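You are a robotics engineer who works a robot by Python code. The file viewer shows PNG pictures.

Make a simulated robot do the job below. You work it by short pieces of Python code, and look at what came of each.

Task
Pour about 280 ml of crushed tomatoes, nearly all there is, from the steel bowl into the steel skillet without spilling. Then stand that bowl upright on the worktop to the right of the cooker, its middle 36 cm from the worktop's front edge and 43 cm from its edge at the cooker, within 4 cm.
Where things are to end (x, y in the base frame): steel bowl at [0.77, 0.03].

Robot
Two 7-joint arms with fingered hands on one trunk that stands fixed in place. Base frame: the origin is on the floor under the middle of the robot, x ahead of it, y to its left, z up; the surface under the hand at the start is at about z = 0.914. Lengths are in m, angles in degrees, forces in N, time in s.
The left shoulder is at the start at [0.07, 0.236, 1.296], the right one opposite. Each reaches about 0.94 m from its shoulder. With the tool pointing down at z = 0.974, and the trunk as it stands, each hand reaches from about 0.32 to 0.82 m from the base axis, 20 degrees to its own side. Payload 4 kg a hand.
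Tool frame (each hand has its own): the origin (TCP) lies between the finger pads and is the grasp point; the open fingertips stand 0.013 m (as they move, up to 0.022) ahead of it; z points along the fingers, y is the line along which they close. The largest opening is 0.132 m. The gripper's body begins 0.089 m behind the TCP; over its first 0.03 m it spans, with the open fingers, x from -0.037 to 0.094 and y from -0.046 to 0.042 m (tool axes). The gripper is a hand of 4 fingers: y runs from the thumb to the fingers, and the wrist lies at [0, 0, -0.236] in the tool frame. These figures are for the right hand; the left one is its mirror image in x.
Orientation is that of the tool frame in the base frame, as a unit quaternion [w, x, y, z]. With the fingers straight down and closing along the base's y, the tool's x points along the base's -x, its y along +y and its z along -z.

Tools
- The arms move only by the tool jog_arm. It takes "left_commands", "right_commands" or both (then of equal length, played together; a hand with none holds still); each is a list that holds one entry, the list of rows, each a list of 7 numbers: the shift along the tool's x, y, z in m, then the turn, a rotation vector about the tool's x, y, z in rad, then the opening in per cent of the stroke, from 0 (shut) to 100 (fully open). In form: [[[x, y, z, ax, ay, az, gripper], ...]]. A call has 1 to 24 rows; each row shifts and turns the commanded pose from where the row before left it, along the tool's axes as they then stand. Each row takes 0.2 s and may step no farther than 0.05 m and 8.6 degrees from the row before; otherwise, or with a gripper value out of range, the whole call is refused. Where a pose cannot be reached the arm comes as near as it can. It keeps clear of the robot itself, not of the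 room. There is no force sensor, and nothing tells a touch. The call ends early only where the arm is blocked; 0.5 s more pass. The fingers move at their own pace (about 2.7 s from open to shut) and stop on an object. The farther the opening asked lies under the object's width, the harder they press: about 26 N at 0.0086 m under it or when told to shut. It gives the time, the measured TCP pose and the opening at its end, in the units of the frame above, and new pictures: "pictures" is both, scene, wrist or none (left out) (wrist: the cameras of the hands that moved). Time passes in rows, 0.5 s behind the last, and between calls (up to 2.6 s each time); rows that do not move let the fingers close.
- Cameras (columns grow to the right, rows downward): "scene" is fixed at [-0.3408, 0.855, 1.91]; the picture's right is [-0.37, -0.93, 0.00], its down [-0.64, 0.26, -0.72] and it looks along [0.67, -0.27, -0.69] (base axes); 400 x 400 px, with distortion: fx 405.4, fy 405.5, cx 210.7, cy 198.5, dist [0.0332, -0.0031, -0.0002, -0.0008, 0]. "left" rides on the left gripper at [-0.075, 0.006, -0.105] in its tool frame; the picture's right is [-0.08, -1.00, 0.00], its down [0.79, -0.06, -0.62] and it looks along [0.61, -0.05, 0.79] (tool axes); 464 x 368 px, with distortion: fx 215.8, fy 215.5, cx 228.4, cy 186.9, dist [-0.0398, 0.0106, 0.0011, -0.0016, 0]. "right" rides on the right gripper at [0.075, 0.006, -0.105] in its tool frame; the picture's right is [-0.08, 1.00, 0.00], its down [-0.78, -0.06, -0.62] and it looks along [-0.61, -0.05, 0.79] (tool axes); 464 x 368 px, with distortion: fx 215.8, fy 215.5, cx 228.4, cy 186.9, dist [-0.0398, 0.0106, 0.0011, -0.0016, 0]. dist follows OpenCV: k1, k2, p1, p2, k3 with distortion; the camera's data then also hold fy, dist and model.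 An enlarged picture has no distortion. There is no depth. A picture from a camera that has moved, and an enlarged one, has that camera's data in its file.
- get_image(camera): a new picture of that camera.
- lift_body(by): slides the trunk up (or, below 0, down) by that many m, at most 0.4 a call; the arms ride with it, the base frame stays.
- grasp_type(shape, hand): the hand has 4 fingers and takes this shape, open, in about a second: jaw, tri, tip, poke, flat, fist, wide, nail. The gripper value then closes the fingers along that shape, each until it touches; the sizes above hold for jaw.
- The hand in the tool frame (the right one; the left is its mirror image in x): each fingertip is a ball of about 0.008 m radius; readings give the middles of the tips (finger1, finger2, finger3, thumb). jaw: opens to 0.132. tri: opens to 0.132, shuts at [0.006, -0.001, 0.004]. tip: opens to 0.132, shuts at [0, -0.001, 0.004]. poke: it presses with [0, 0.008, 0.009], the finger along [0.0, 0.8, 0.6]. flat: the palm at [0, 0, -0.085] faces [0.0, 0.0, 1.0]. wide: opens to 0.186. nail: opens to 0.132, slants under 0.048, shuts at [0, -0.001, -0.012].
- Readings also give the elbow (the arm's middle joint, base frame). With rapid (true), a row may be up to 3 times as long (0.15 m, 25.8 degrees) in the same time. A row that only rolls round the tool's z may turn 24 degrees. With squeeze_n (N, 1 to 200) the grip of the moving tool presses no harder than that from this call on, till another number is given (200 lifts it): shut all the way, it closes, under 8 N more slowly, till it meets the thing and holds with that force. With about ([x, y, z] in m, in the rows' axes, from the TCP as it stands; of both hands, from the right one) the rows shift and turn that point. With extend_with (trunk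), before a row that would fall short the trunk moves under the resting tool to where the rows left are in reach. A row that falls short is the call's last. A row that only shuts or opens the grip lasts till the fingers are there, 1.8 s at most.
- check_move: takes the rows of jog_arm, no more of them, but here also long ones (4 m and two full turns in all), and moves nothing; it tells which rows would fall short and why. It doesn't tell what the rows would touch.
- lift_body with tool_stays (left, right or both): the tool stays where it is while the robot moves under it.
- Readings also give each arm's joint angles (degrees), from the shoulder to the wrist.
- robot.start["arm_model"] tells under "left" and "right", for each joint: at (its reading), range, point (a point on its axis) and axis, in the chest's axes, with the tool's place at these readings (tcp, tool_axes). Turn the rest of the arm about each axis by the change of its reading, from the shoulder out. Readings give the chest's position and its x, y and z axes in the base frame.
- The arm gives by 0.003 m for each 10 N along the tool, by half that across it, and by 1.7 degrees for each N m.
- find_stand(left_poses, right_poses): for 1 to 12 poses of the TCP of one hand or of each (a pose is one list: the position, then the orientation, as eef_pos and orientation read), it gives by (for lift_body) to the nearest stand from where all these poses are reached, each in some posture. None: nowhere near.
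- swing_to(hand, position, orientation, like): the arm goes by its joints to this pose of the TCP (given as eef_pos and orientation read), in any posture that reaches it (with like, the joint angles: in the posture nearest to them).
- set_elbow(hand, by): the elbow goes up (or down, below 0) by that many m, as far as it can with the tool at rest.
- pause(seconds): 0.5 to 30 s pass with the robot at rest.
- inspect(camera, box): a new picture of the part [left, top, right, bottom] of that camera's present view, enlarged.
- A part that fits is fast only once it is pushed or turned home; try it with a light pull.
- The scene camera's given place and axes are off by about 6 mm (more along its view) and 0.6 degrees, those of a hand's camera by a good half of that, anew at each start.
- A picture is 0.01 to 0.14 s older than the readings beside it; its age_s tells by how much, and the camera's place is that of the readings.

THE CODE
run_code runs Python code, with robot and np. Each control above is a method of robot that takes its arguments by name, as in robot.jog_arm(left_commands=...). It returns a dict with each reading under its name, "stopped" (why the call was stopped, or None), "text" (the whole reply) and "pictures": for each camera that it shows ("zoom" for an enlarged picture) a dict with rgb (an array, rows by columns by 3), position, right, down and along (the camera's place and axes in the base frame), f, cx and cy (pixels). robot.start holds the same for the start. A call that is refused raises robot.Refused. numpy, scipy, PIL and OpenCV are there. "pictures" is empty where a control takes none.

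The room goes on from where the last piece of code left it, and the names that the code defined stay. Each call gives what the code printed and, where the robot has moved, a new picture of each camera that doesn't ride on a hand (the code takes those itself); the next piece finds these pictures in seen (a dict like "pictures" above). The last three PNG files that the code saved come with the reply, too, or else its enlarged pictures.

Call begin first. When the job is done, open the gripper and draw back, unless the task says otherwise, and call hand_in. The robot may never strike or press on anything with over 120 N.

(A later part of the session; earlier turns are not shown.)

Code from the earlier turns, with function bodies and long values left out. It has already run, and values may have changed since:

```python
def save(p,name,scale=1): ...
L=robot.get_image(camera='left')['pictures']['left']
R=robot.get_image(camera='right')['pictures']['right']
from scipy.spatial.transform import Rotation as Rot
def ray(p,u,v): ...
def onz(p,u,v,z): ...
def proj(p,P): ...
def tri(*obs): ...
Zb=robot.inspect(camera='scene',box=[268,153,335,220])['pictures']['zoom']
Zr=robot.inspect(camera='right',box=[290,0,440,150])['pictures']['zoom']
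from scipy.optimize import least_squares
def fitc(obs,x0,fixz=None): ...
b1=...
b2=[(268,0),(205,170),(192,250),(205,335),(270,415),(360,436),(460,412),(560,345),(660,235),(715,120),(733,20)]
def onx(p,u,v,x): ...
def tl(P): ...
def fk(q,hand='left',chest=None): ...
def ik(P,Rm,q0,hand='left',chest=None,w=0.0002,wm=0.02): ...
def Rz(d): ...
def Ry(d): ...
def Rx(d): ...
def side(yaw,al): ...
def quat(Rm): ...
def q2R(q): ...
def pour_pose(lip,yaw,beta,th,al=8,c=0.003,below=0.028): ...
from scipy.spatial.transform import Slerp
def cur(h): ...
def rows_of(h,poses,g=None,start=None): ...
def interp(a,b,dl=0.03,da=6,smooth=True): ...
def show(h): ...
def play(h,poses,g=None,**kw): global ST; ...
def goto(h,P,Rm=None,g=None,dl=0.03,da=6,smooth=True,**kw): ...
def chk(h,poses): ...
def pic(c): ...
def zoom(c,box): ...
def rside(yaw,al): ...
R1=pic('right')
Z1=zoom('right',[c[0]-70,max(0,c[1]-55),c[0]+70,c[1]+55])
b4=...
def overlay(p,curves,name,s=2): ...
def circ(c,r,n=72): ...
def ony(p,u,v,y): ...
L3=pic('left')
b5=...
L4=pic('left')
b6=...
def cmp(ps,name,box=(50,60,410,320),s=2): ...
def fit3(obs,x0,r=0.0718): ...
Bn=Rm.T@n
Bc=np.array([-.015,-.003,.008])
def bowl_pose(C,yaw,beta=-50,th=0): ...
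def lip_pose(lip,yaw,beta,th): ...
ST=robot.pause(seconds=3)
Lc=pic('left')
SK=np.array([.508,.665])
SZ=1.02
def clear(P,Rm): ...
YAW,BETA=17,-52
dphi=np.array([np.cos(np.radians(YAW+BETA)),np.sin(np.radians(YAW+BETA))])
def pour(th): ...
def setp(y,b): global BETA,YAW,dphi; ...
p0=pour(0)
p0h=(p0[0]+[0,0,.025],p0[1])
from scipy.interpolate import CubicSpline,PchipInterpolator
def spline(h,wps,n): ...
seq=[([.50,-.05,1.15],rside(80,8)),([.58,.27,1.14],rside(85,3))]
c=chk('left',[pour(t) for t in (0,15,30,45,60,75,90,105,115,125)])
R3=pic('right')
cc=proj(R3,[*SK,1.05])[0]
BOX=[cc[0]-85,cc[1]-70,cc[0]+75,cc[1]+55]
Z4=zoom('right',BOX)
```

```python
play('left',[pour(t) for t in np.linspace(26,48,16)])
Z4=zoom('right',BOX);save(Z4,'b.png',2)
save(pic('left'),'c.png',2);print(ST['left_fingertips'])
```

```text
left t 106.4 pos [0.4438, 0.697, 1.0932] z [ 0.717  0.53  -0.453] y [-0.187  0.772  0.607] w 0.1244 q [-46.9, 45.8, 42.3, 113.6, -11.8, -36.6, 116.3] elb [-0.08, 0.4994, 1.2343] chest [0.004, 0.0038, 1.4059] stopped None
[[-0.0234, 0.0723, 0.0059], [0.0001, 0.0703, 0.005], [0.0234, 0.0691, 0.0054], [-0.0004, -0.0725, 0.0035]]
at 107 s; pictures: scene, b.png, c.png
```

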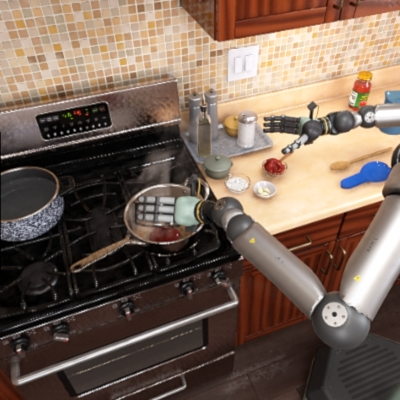

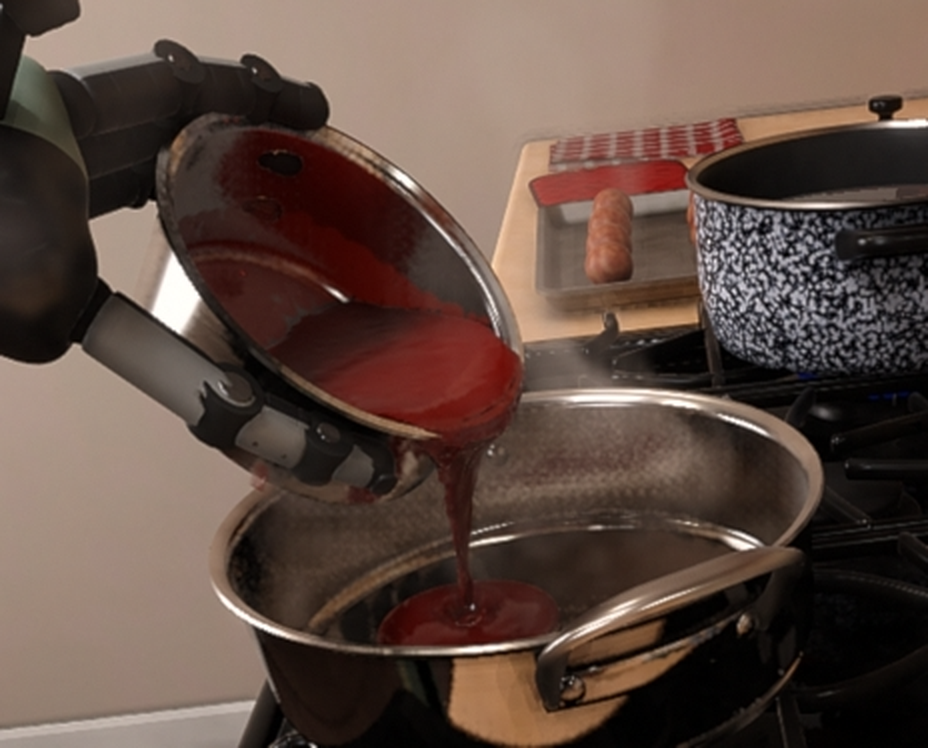

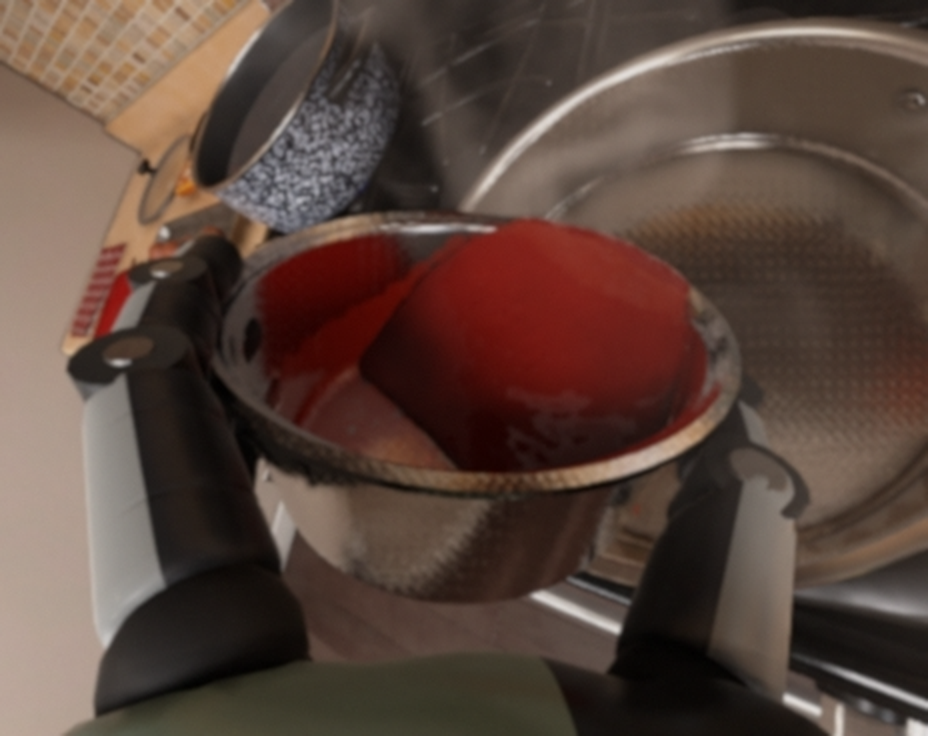

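```python
def pour(th):
    h=np.interp(th,[0,15,30,45,60,90,125],[1.125,1.10,1.068,1.048,1.038,1.035,1.04])
    o=np.interp(th,[0,30,48,60,90,125],[.0,-.005,-.009,.0,.0,.005])
    return lip_pose([*(SK+o*dphi),h],YAW,BETA,th)
play('left',[pour(t) for t in np.linspace(49,76,24)])
Z4=zoom('right',BOX);save(Z4,'b.png',2)
save(pic('left'),'c.png',2);print(ST['left_fingertips'])
chk('left',[pour(t) for t in (85,95,105,115,125)]);
```

```text
left t 114.8 pos [0.4745, 0.6761, 1.1092] z [ 0.499  0.658 -0.563] y [0.116 0.593 0.797] w 0.1244 q [-34.5, 62.1, 33.5, 114.1, -37.6, -63.1, 123.9] elb [0.0102, 0.5513, 1.2709] chest [0.0039, 0.0036, 1.4063] stopped None
[[-0.0234, 0.0723, 0.0059], [0.0001, 0.0703, 0.005], [0.0234, 0.0691, 0.0054], [-0.0004, -0.0725, 0.0035]]
every row is in reach
left fingertips at the last pose, as now bent (base frame): [[0.606, 0.657, 1.146], [0.588, 0.664, 1.159], [0.571, 0.672, 1.172], [0.489, 0.625, 1.064]]
at 116 s; pictures: scene, b.png, c.png
```

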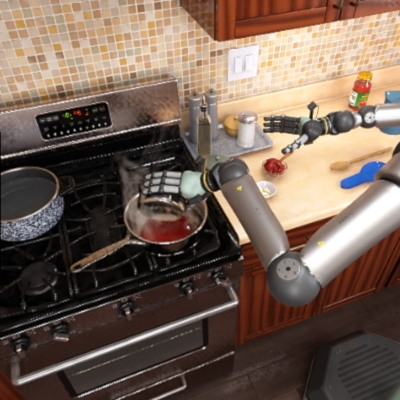

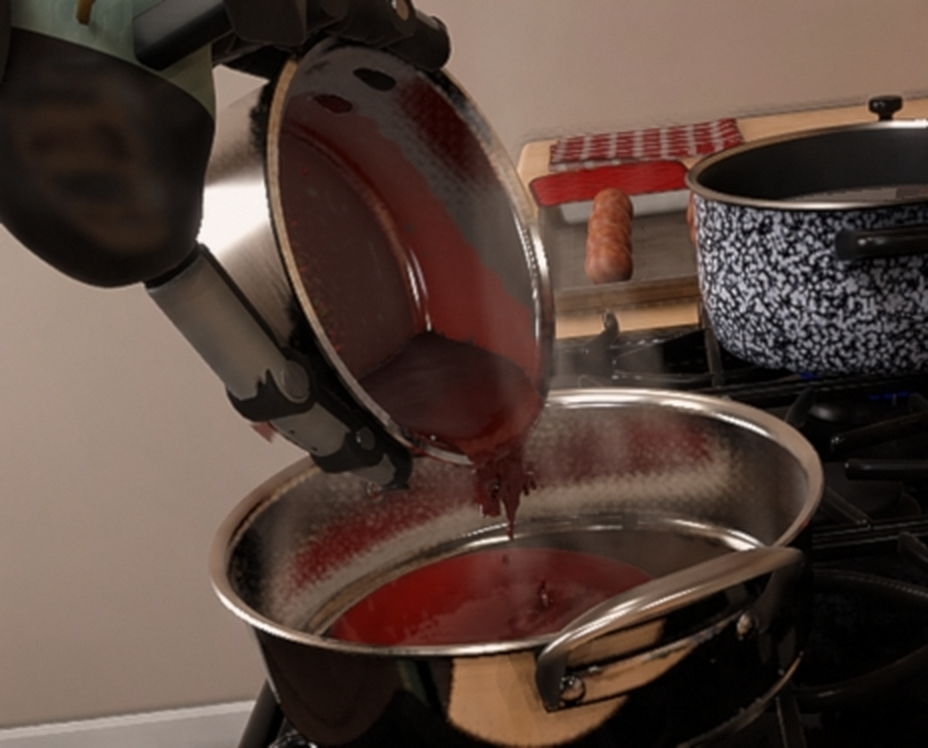

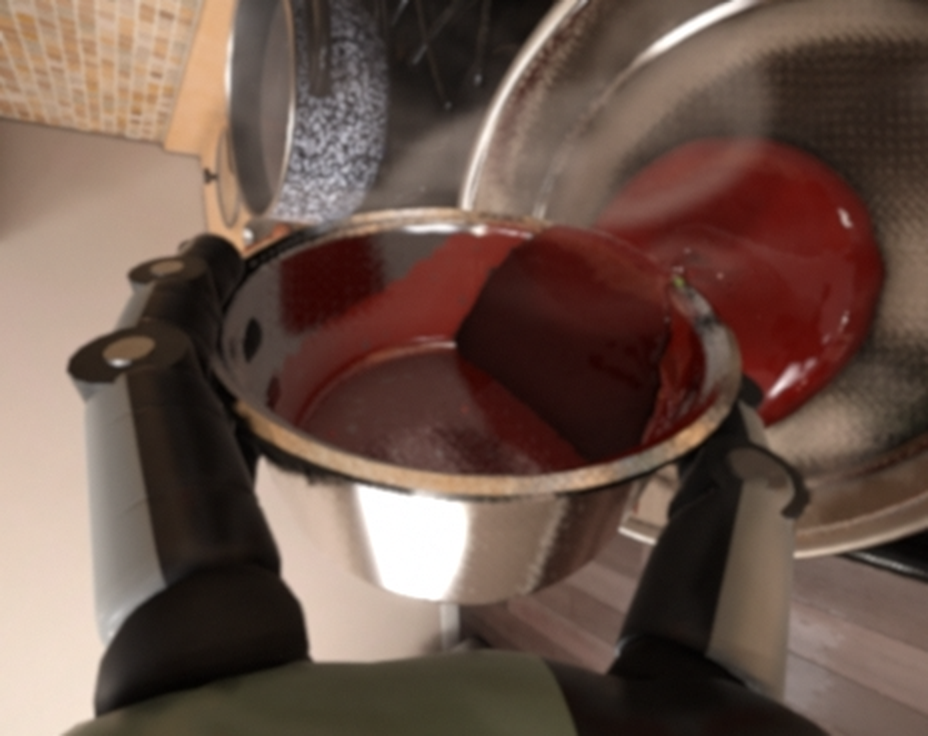

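```python
views=[(L4,b6,[(270,380),(300,310),(370,272),(440,264),(520,277),(590,320),(627,390)]),
(Zb,b1,[(186,355),(230,310),(300,282),(370,277),(460,296),(540,345),(600,420)]),
(Zr,b2,[(235,345),(290,378),(340,385),(440,345),(540,250),(595,130),(609,40)]),
(Z1,b4,[(265,372),(330,322),(420,285),(500,276),(580,285),(650,310),(675,325)]),
(L3,b5,[(328,500),(350,442),(440,405),(520,435),(557,500)])]
def flat(p,pts,r=.0718):
    f=lambda x:[np.hypot(*(onz(p,(u+.5)/2-.5,(v+.5)/2-.5,x[2])[:2]-x[:2]))-r for u,v in pts]
    return least_squares(f,[.51,.18,.98]).x
for p,rim,liq in views:
    c=flat(p,rim)
    f=lambda x:[np.hypot(*(onz(p,(u+.5)/2-.5,(v+.5)/2-.5,c[2]-x[0])[:2]-c[:2]))-x[1] for u,v in liq]
    o=least_squares(f,[.035,.062]);print(c.round(4).tolist(),'below rim, radius',o.x.round(4).tolist(),np.std(o.fun).round(4))
# bowl outline from the side
c=flat(Z1,b4)
for r_ in (.064,.062,.06,.056,.052):
    f=lambda x:[np.hypot(*(onz(Z1,u/2,v/2,c[2]-x[0])[:2]-c[:2]))-r_ for u,v in [(380,602),(440,611),(520,605)]]
    print(r_,least_squares(f,[.06]).x.round(4).tolist())
Zc=zoom('left',[200,20,464,230]);save(Zc,'a.png',2)
Z4=zoom('right',BOX);save(Z4,'b.png',2)
Z5=zoom('scene',[115,165,215,265]);save(Z5,'c.png',2)
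```

```text
[0.5127, 0.182, 0.9798] below rim, radius [0.0358, 0.0624] 0.0005
[0.4941, 0.1899, 1.0071] below rim, radius [0.0336, 0.0601] 0.0009
[0.5093, 0.1798, 0.9844] below rim, radius [0.0361, 0.0623] 0.0005
[0.5109, 0.1812, 0.9851] below rim, radius [0.0366, 0.0626] 0.0008
[0.5131, 0.182, 0.9798] below rim, radius [0.0362, 0.0628] 0.0008
0.064 [0.0606]
0.062 [0.0622]
0.06 [0.0639]
0.056 [0.0673]
0.052 [0.0708]
at 120 s; pictures: a.png, b.png, c.png
```

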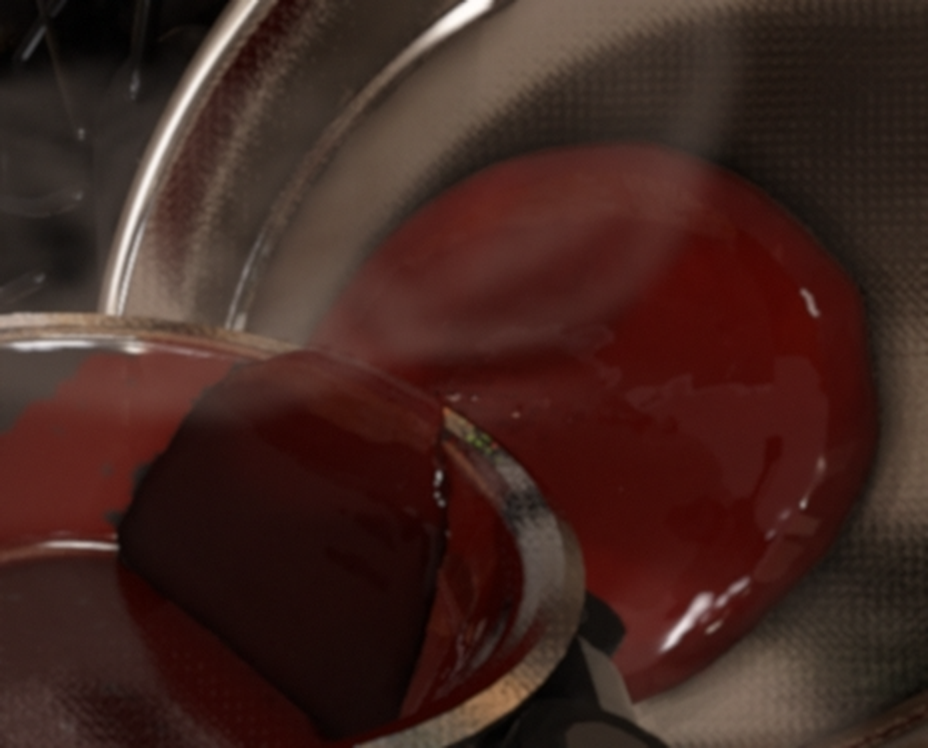

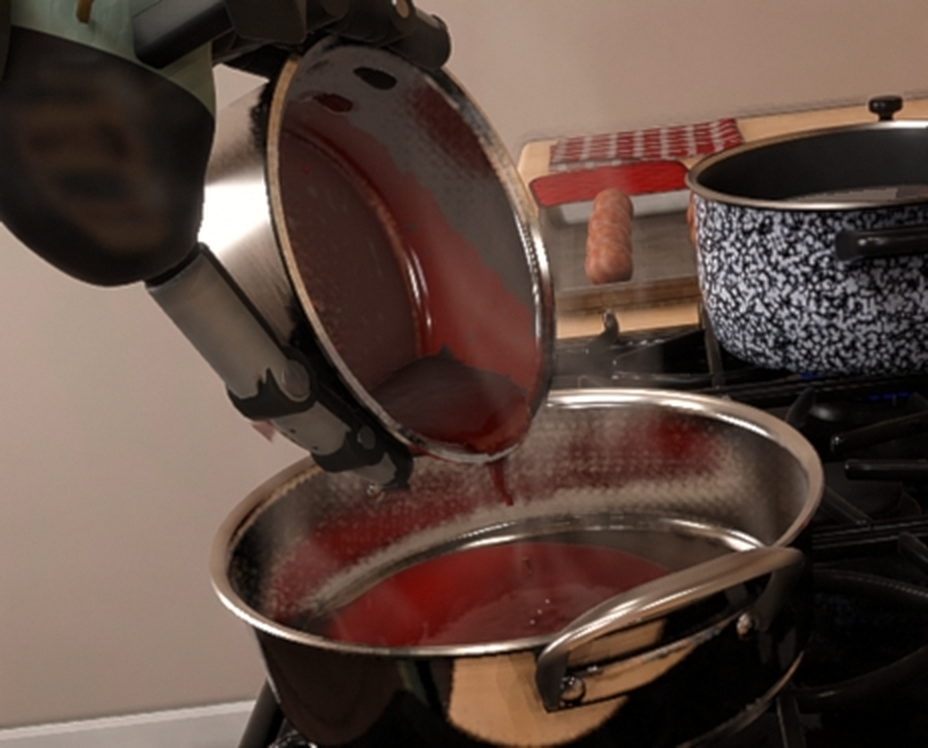

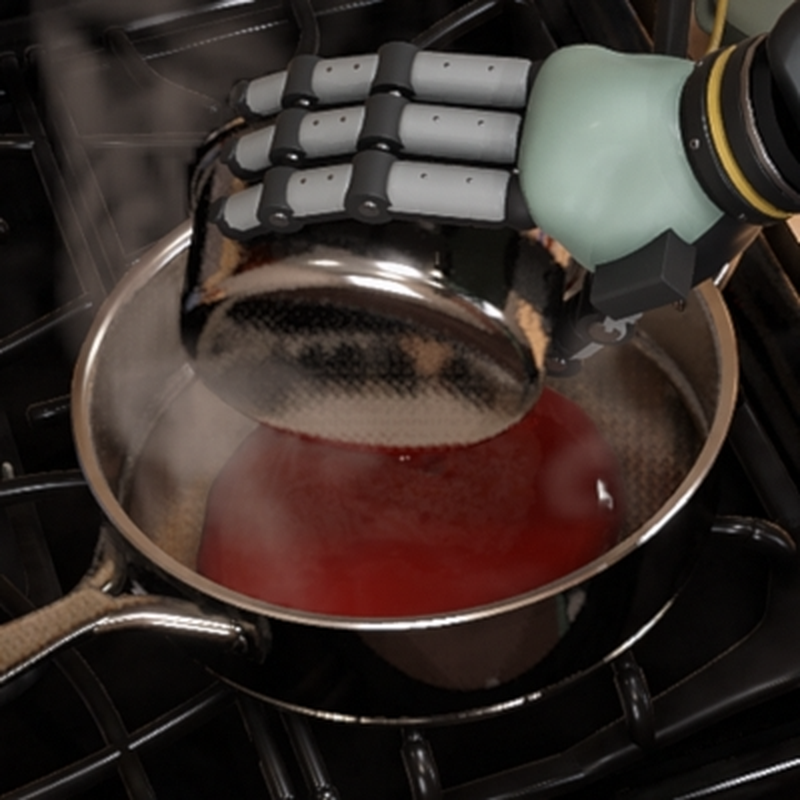

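```python
def bowl_now():
    P,Rm=cur('left');return P+Rm@Bc,Rm@Bn
def onplane(p,u,v,c,n):
    o,d=ray(p,u,v);return o+d*((c-o)@n)/(d@n)
def oncyl(p,u,v,c,n,r):
    o,d=ray(p,u,v);oo=o-c;oo=oo-(oo@n)*n;dd=d-(d@n)*n
    t=max(np.roots([dd@dd,2*oo@dd,oo@oo-r*r]).real);return o+t*d
Lp=pic('left');save(Lp,'a.png',2)
rimL=[(213,350),(250,272),(330,230),(440,209),(540,221),(690,283),(738,350),(720,420),(640,472),(520,494),(400,488),(290,450),(232,405)]
c0,n0=bowl_now()
def fit3n(p,pts,c0,n0,s=2,r=.0718):
    a=np.cross(n0,[0,0,1.01]) if abs(n0[2])<.95 else np.cross(n0,[1,0,0]);a/=np.linalg.norm(a);b=np.cross(n0,a)
    def f(x):
        n=n0+x[3]*a+x[4]*b;n/=np.linalg.norm(n)
        return [np.linalg.norm(onplane(p,(u+.5)/s-.5,(v+.5)/s-.5,x[:3],n)-x[:3])-r for u,v in pts]+[.02*x[3],.02*x[4]]
    o=least_squares(f,np.r_[c0,0,0]);n=n0+o.x[3]*a+o.x[4]*b;return o.x[:3],n/np.linalg.norm(n),np.std(o.fun)
c,n,e=fit3n(Lp,rimL,c0,n0);print(c0,n0,c,n,e,'tilt',np.degrees(np.arccos(n[2])))
def vol(c,n,zs,D=.0635):
    a=np.cross(n,[0,0,1]);a/=np.linalg.norm(a);b=np.cross(n,a)
    g=np.arange(-.065,.065,.001)+.0005;h=np.arange(0,D,.001)+.0005
    X,Y,Hh=np.meshgrid(g,g,h,indexing='ij');rr=np.interp(Hh,[0,.036,D-.008,D-.003,D],[.0645,.0625,.0615,.0598,.054])
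    z=c[2]+X*a[2]+Y*b[2]-Hh*n[2]
    return ((np.hypot(X,Y)<rr)&(z<zs)).sum()*1e-3
print('start volume',np.trapezoid(np.pi*np.interp(np.linspace(.0362,.0635,100),[0,.036,.0555,.0605,.0635],[.0645,.0625,.0615,.0598,.054])**2,np.linspace(.0362,.0635,100))*1e6)
for u,v in ((130,565),(220,630),(320,730)):
    X=onplane(Zc,u/2,v/2,c-.0635*n,n);print('floor',X,vol(c,n,X[2]))
for u,v in ((135,495),(190,410),(440,540),(410,680)):
    X=oncyl(Zc,u/2,v/2,c,n,.063);print('wall',X,(c-X)@n,vol(c,n,X[2]))
print('lip z',c[2]-.0645*np.sqrt(1-n[2]**2))
```

```text
[0.491 0.673 1.106] [ 0.837 -0.488  0.248] [0.492 0.674 1.103] [ 0.85  -0.455  0.267] 0.0010564855704096397 tilt 74.5114139993814
start volume 321.36113510478464
floor [0.465 0.733 1.053] 75.374
floor [0.449 0.701 1.05 ] 58.932
floor [0.431 0.669 1.053] 79.762
wall [0.485 0.732 1.05 ] 0.04682629640196368 62.354
wall [0.506 0.71  1.05 ] 0.019095940492878386 58.284
wall [0.474 0.645 1.047] 0.01776408883001295 46.412
wall [0.444 0.652 1.046] 0.04660367447273151 39.13
lip z 1.0410403256726888
at 123 s; pictures: a.png
```

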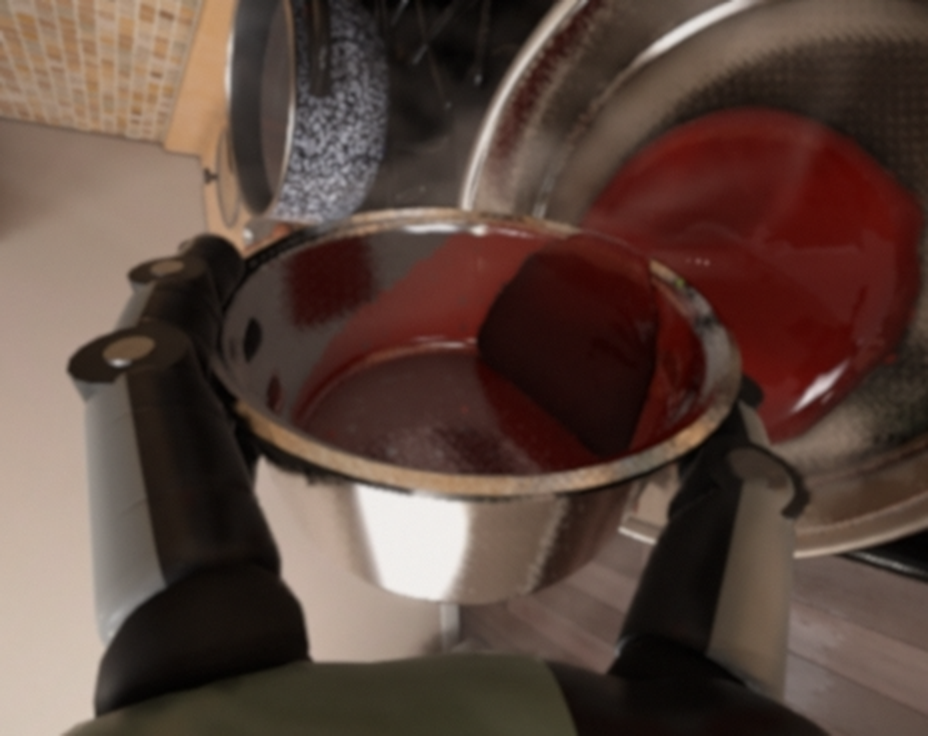

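```python
play('left',[pour(t) for t in np.linspace(77,85,8)])
ST=robot.pause(seconds=1.5)
Zc=zoom('left',[200,20,464,230]);save(Zc,'a.png',2)
Z4=zoom('right',BOX);save(Z4,'b.png',2)
```

```text
left t 127.2 pos [0.4879, 0.6707, 1.1143] z [ 0.412  0.705 -0.577] y [0.224 0.536 0.814] w 0.1244 q [-13.7, 62.1, 21.6, 110.0, -59.9, -71.9, 131.0] elb [0.0601, 0.5462, 1.2465] chest [0.0051, 0.0038, 1.4036] stopped None
at 129 s; pictures: scene, a.png, b.png
```

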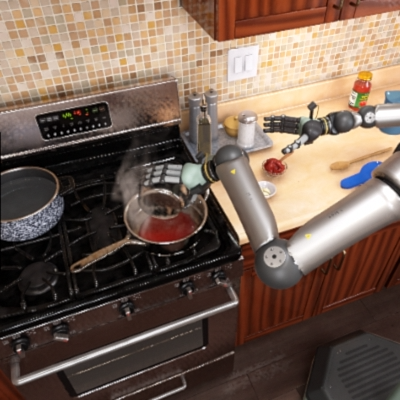

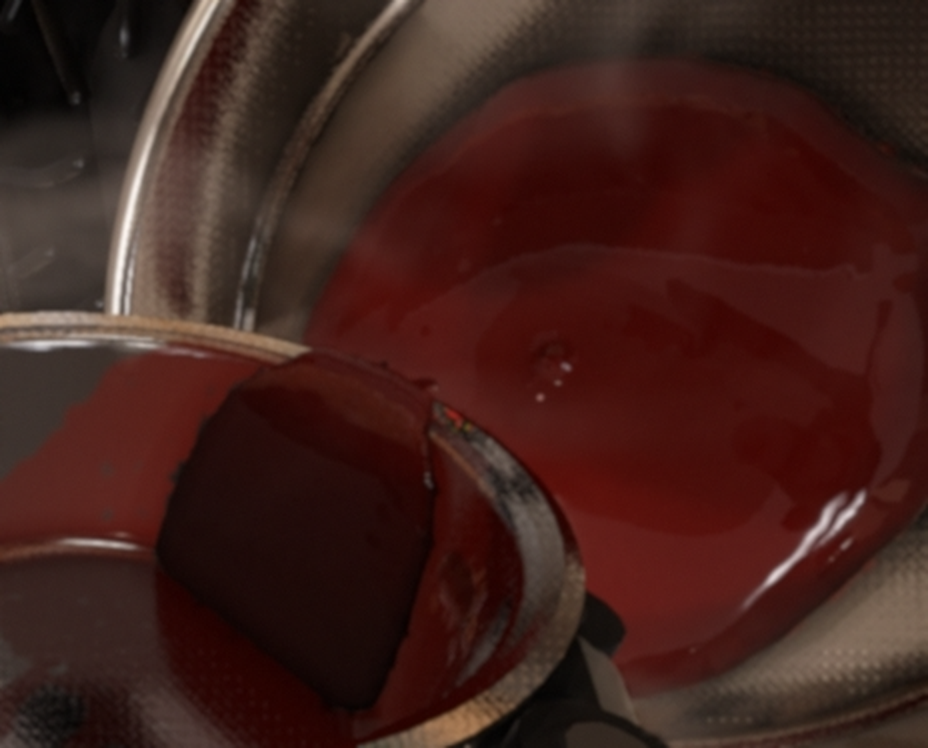

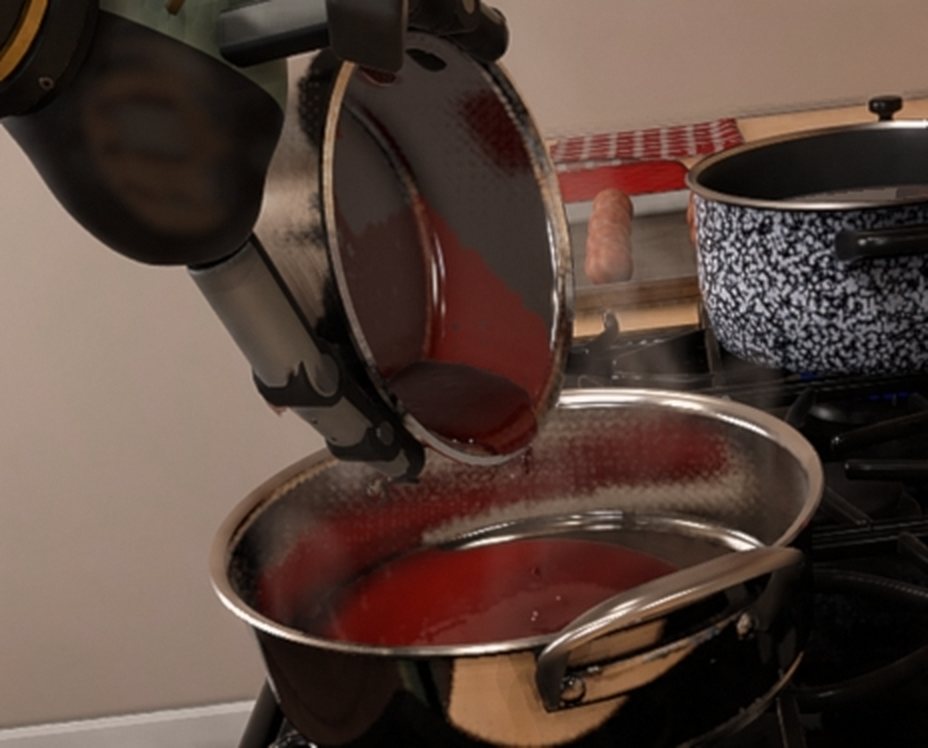

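```python
def est(Zc,floor,wall):
    P,Rm=cur('left');c=P+Rm@Bc2;n=Rm@Bn2
    print('floor',[vol(c,n,onplane(Zc,u/2,v/2,c-.0635*n,n)[2]) for u,v in floor],'wall',[vol(c,n,oncyl(Zc,u/2,v/2,c,n,.063)[2]) for u,v in wall])
# bowl pose in the tool, from the last fit
Rprev=np.array(Lp['right']),np.array(Lp['down']),np.array(Lp['along'])
Lq=pic('left');Mp=np.array(Rprev).T;Mq=np.array([Lq['right'],Lq['down'],Lq['along']]).T
cq=Lq['position']+Mq@Mp.T@(c-Lp['position']);nq=Mq@Mp.T@n
P,Rm=cur('left');Bc2=Rm.T@(cq-P);Bn2=Rm.T@nq;print(Bc2,Bn2)
est(Zc,[(240,630)],[(175,490),(215,415),(430,540),(400,660)])
play('left',[pour(t) for t in np.linspace(86.5,97,8)])
ST=robot.pause(seconds=2)
Zc=zoom('left',[200,20,464,230]);save(Zc,'a.png',2)
Z4=zoom('right',BOX);save(Z4,'b.png',2)
```

```text
[-0.016 -0.006  0.013] [-0.999  0.039 -0.026]
floor [np.float64(62.936)] wall [np.float64(37.06), np.float64(28.678), np.float64(26.64), np.float64(28.812)]
left t 134.6 pos [0.5011, 0.6622, 1.1171] z [ 0.308  0.767 -0.563] y [0.373 0.447 0.813] w 0.1244 q [2.9, 51.9, 14.4, 105.0, -67.2, -87.0, 117.6] elb [0.1114, 0.5155, 1.2] chest [0.0037, 0.0035, 1.4062] stopped None
at 137 s; pictures: scene, a.png, b.png
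```

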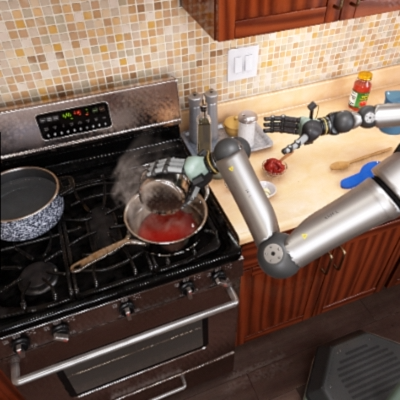

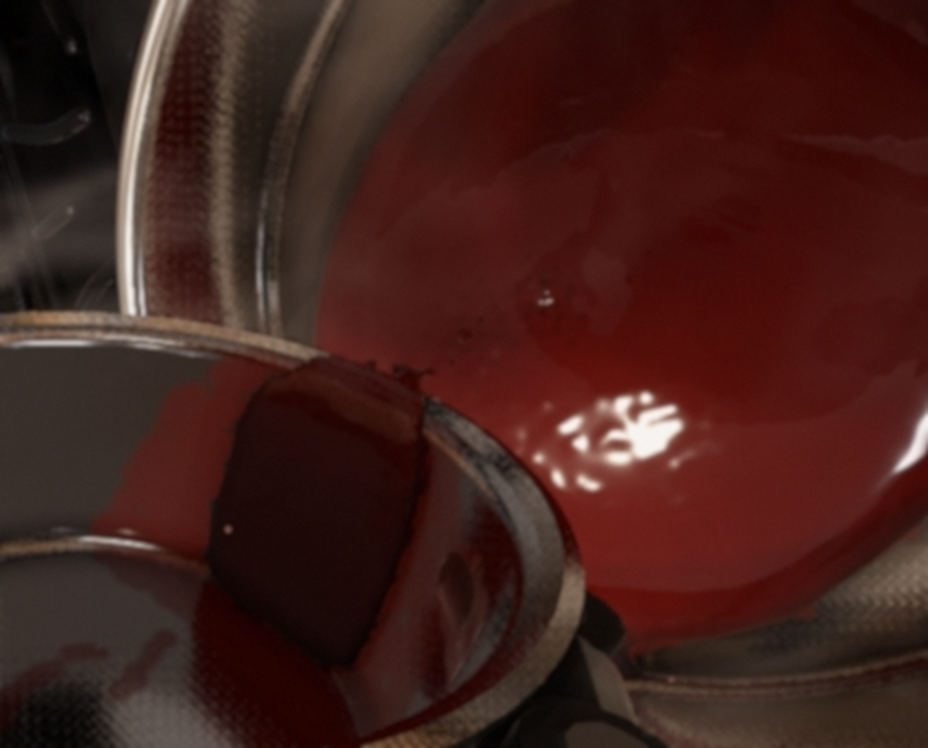

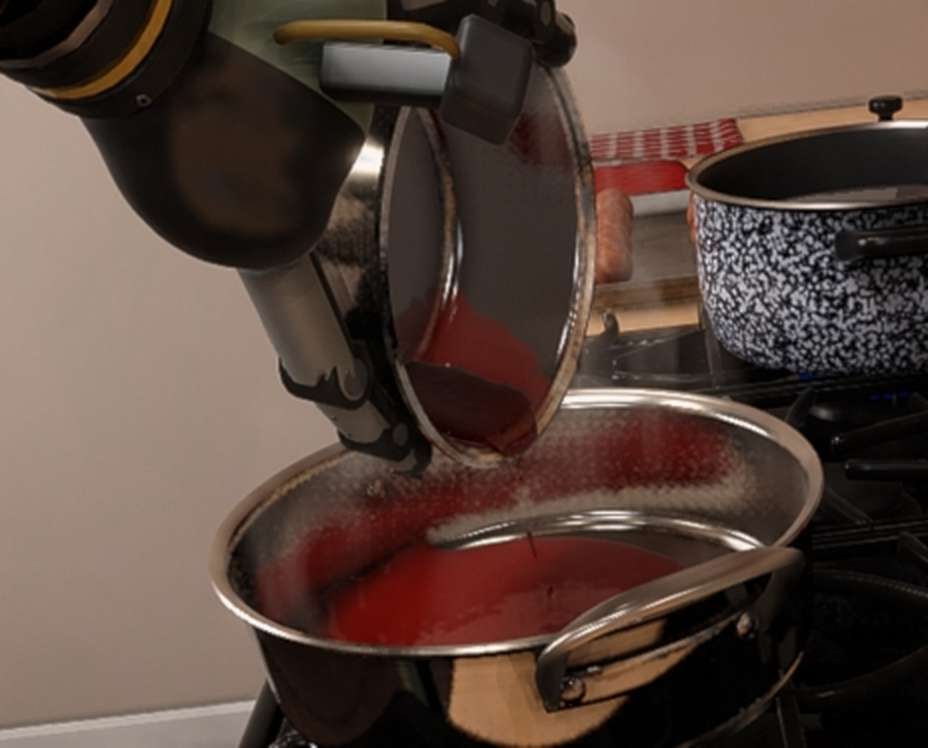

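```python
def back(th):
    P,Rm=pour(th);return P+[0,0,np.interp(th,[0,60,97],[.02,.012,0])]+np.r_[dphi,0]*np.interp(th,[0,60,97],[.02,.01,0]),Rm
c=chk('left',[back(t) for t in (85,70,55,40,20,0)])
play('left',[back(t) for t in np.linspace(94,50,14)])
ST=robot.pause(seconds=4)
Z4=zoom('right',BOX);save(Z4,'a.png',2)
play('left',[back(t) for t in np.linspace(47,0,14)])
ST=robot.pause(seconds=3)
Z4=zoom('right',BOX);save(Z4,'b.png',2)
Lr=pic('left');save(Lr,'c.png',2);print(ST['left_fingertips'])
```

```text
every row is in reach
left fingertips at the last pose, as now bent (base frame): [[0.431, 0.758, 1.153], [0.43, 0.756, 1.13], [0.429, 0.754, 1.107], [0.489, 0.627, 1.13]]
left t 142.9 pos [0.4555, 0.6896, 1.1092] z [ 0.696  0.543 -0.469] y [-0.166  0.758  0.631] w 0.1247 q [-45.5, 48.7, 43.0, 115.2, -16.0, -41.7, 118.9] elb [-0.0649, 0.5122, 1.2388] chest [0.0035, 0.0034, 1.4057] stopped None
left t 150.0 pos [0.4545, 0.6891, 1.1304] z [ 0.906  0.422 -0.041] y [-0.423  0.906 -0.002] w 0.1243 q [-35.2, 28.4, 41.7, 106.9, -3.2, -3.4, 132.6] elb [-0.0819, 0.4175, 1.1535] chest [0.0041, 0.0026, 1.4067] stopped None
[[-0.0227, 0.0716, 0.0062], [0.0005, 0.0707, 0.0046], [0.0233, 0.0683, 0.0054], [0.0004, -0.0718, 0.0044]]
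at 153 s; pictures: scene, a.png, b.png, c.png
```

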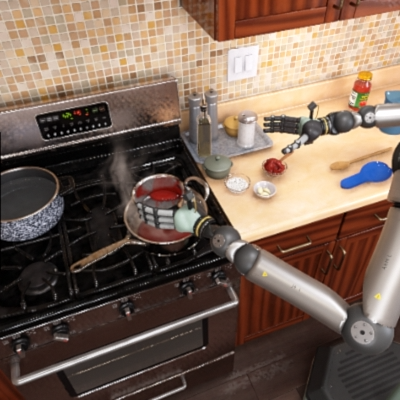

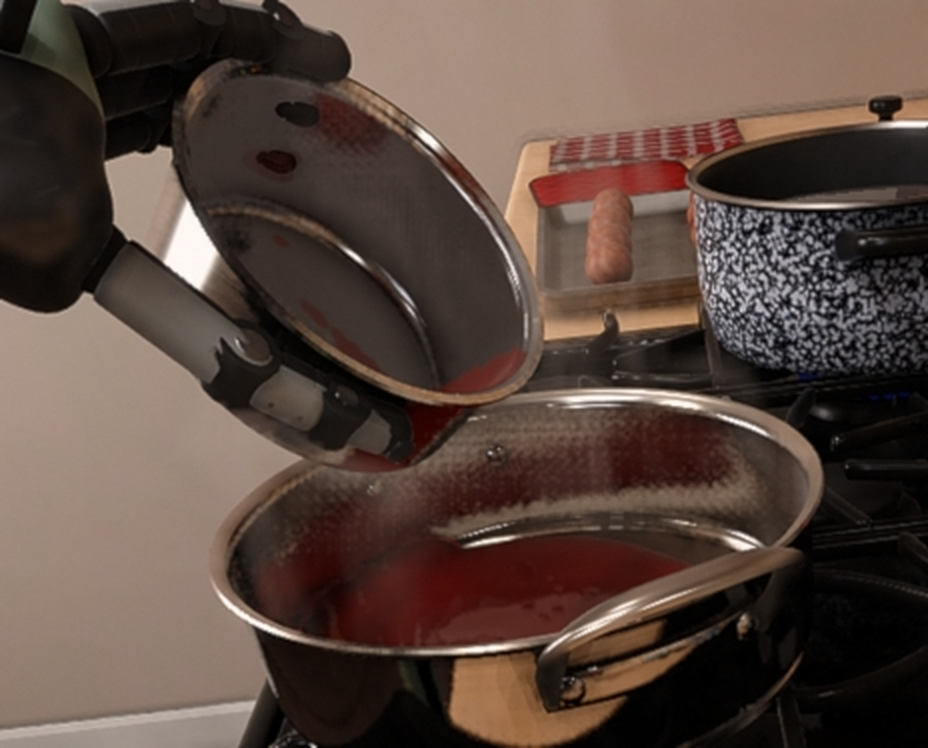

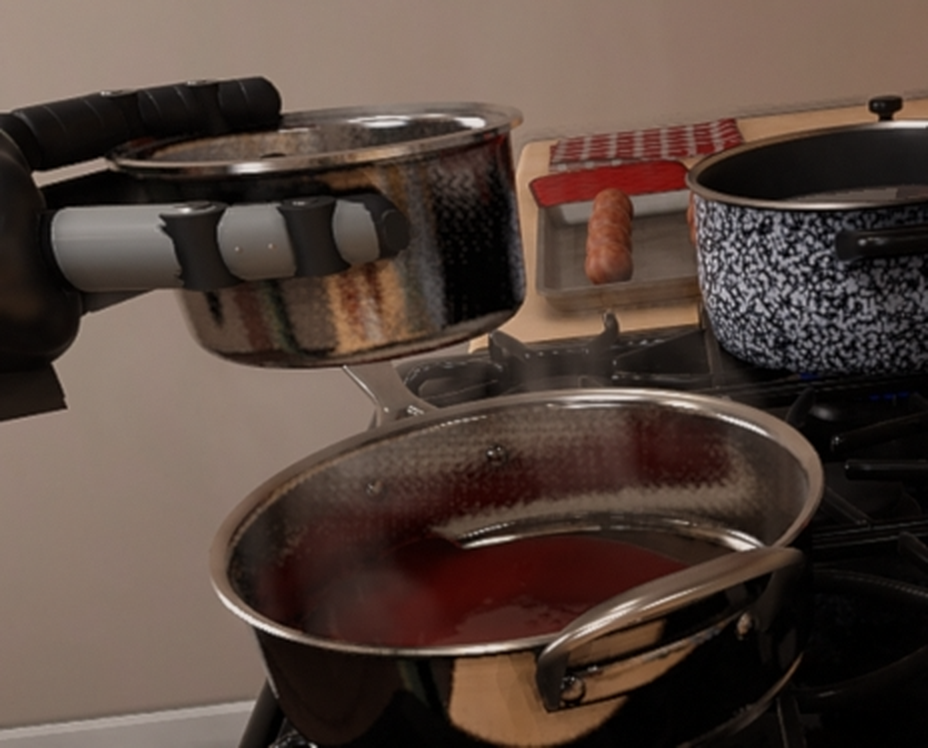

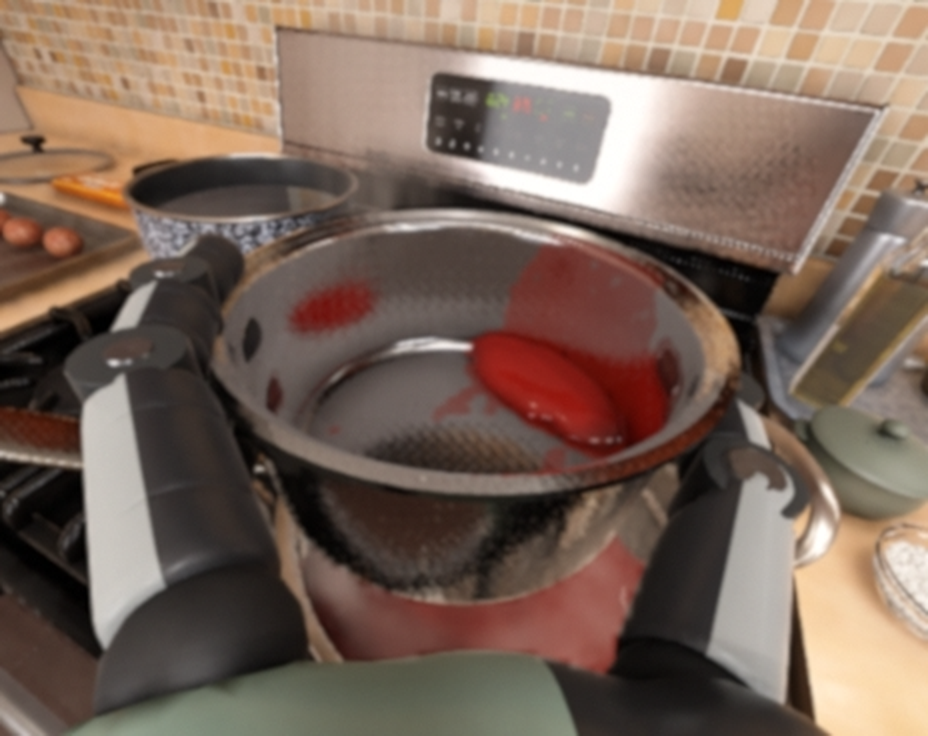

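```python
seq=[([.55,.02,1.16],rside(78,6)),([.57,-.22,1.13],rside(65,8))]
c=chk('right',seq)
if c['text'].startswith('every'): play('right',spline('right',seq,18))
R4=pic('right');overlay(R4,[circ([.77,.03,.914],.064)],'a.png')
print('rest tip',tri((R1,440/2,343/2),(R,497/2,35/2),(L,836/2,152/2)))
print('rest sides',onz(R1,408/2,368/2,.93),onz(R1,472/2,355/2,.93))
print('spoon head',tri((R1,575/2,336/2),(R,479/2,172/2),(L3,708/2,455/2)))
pl=[bowl_pose([.49,.42,1.15],15),bowl_pose([.56,.20,1.12],3),bowl_pose([.77,.03,1.08],-6),bowl_pose([.77,.03,.98],-6)]
chk('left',pl);
```

```text
every row is in reach
right fingertips at the last pose, as now bent (base frame): [[0.642, -0.245, 1.153], [0.64, -0.248, 1.13], [0.639, -0.251, 1.108], [0.505, -0.186, 1.13]]
right t 157.6 pos [0.5705, -0.2197, 1.132] z [ 0.418  0.898 -0.138] y [ 0.907 -0.422 -0.001] w 0.1321 q [46.9, 72.9, -76.1, 98.9, 2.0, 39.0, 152.6] elb [0.172, -0.5595, 1.321] chest [0.0023, 0.0007, 1.4068] stopped None
rest tip (array([0.484, 0.027, 0.925]), [np.float64(0.0064728627008590585), np.float64(0.0024955841305215006), np.float64(0.004839370631366469)])
rest sides [0.465 0.007 0.93 ] [0.51  0.007 0.93 ]
spoon head (array([0.584, 0.008, 0.925]), [np.float64(0.001388382566710205), np.float64(0.0021225781215632087), np.float64(0.0013509727997150919)])
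every row is in reach
left fingertips at the last pose, as now bent (base frame): [[0.776, 0.104, 0.99], [0.774, 0.103, 0.967], [0.773, 0.101, 0.944], [0.757, -0.038, 0.967]]
at 158 s; pictures: scene, a.png
```

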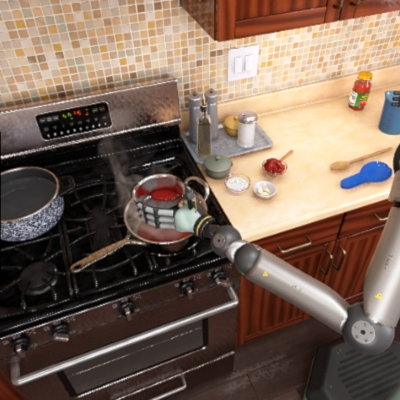

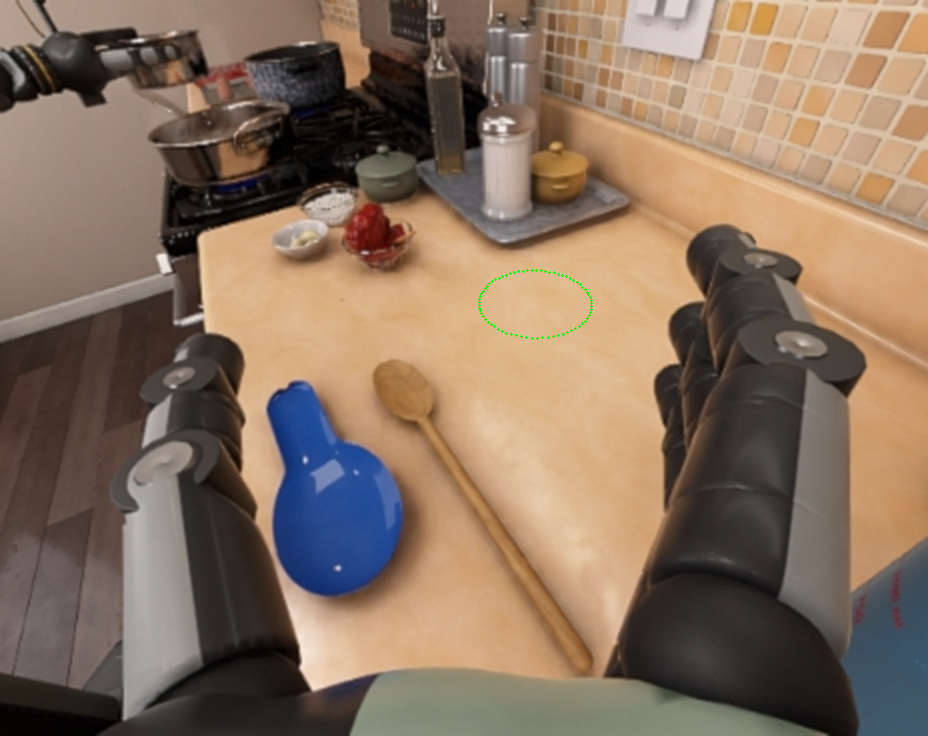

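```python
Bc=np.array([-.0155,-.005,.011]);AL=3.5
play('left',spline('left',[bowl_pose([.49,.42,1.15],15),bowl_pose([.56,.21,1.13],3),bowl_pose([.77,.03,1.10],-7)],24))
goto('left',*bowl_pose([.77,.03,1.02],-7),dl=0.015)
R5=pic('right');save(R5,'a.png',2)
Z6=zoom('right',[80,50,330,230]);save(Z6,'b.png',2)
Ls=pic('left');save(Ls,'c.png',2)
```

```text
left t 163.4 pos [0.7602, 0.0368, 1.0869] z [ 0.991 -0.121 -0.055] y [ 0.121  0.993 -0.001] w 0.1214 q [14.6, -6.3, -22.1, 82.7, 16.3, -11.2, 87.5] elb [0.1859, 0.1859, 1.0803] chest [0.0048, -0.0017, 1.4054] stopped None
left t 165.5 pos [0.7565, 0.0367, 1.0044] z [ 0.99  -0.123 -0.065] y [0.123 0.992 0.003] w 0.122 q [14.5, -7.1, -20.9, 69.7, 15.1, 0.9, 89.7] elb [0.1849, 0.1824, 1.0806] chest [0.0049, -0.0018, 1.4054] stopped None
at 166 s; pictures: scene, a.png, b.png, c.png
```

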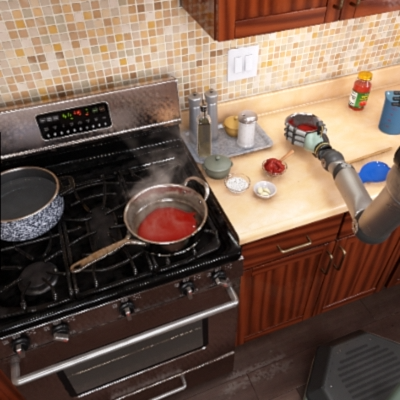

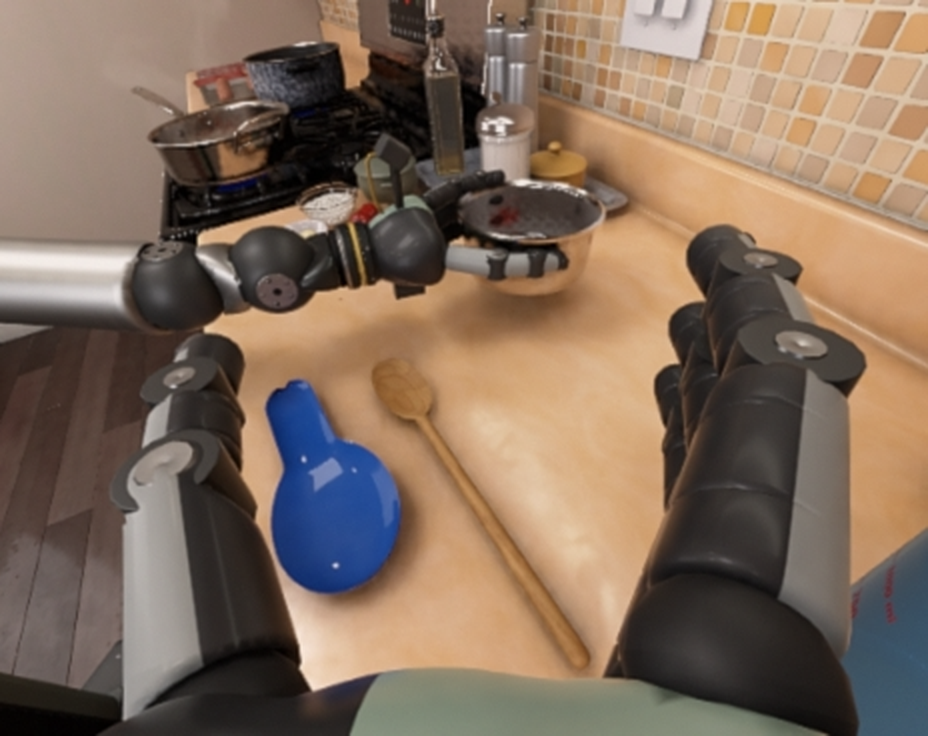

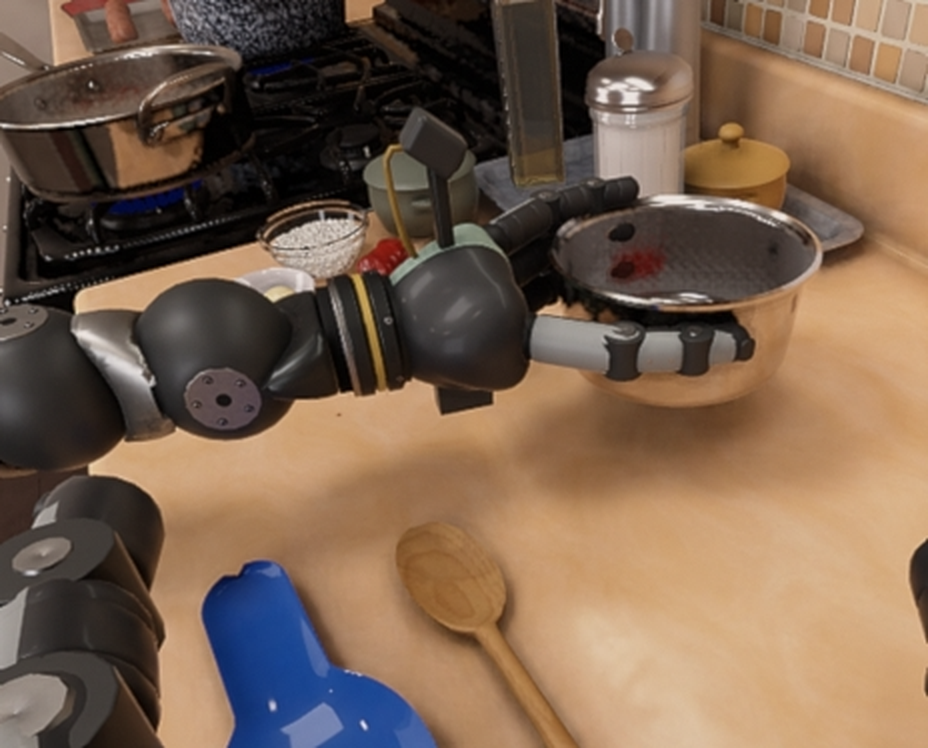

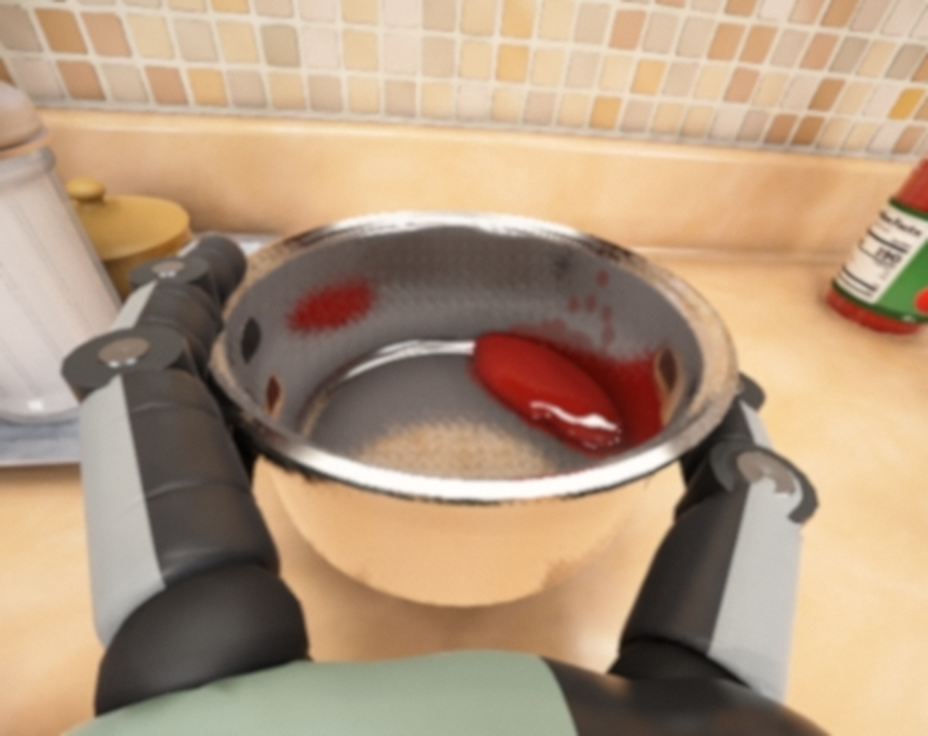

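```python
cz=[(551,252),(575,220),(630,201),(700,195),(770,208),(812,232),(822,256),(795,284),(730,303),(660,309),(595,297),(562,277)]
print(fit3([(Z6,cz,2)],[.77,.03,1.02,0,0]))
AL=3
goto('left',*bowl_pose([.77,.03,.987],-6),dl=0.008)
Z6=zoom('right',[160,70,330,200]);save(Z6,'b.png',2)
Z7=zoom('scene',[255,95,355,195]);save(Z7,'a.png',2)
Lt=pic('left')
```

```text
(array([0.766, 0.038, 1.025]), array([0.025, 0.021, 0.999]), np.float64(0.0009108490616416337))
left t 168.1 pos [0.7597, 0.0358, 0.9728] z [ 0.994 -0.102 -0.051] y [ 0.102  0.995 -0.003] w 0.122 q [17.5, -6.9, -23.9, 60.1, 19.0, 7.6, 94.8] elb [0.1999, 0.1817, 1.086] chest [0.0048, -0.0017, 1.405] stopped None
at 168 s; pictures: scene, b.png, a.png
```

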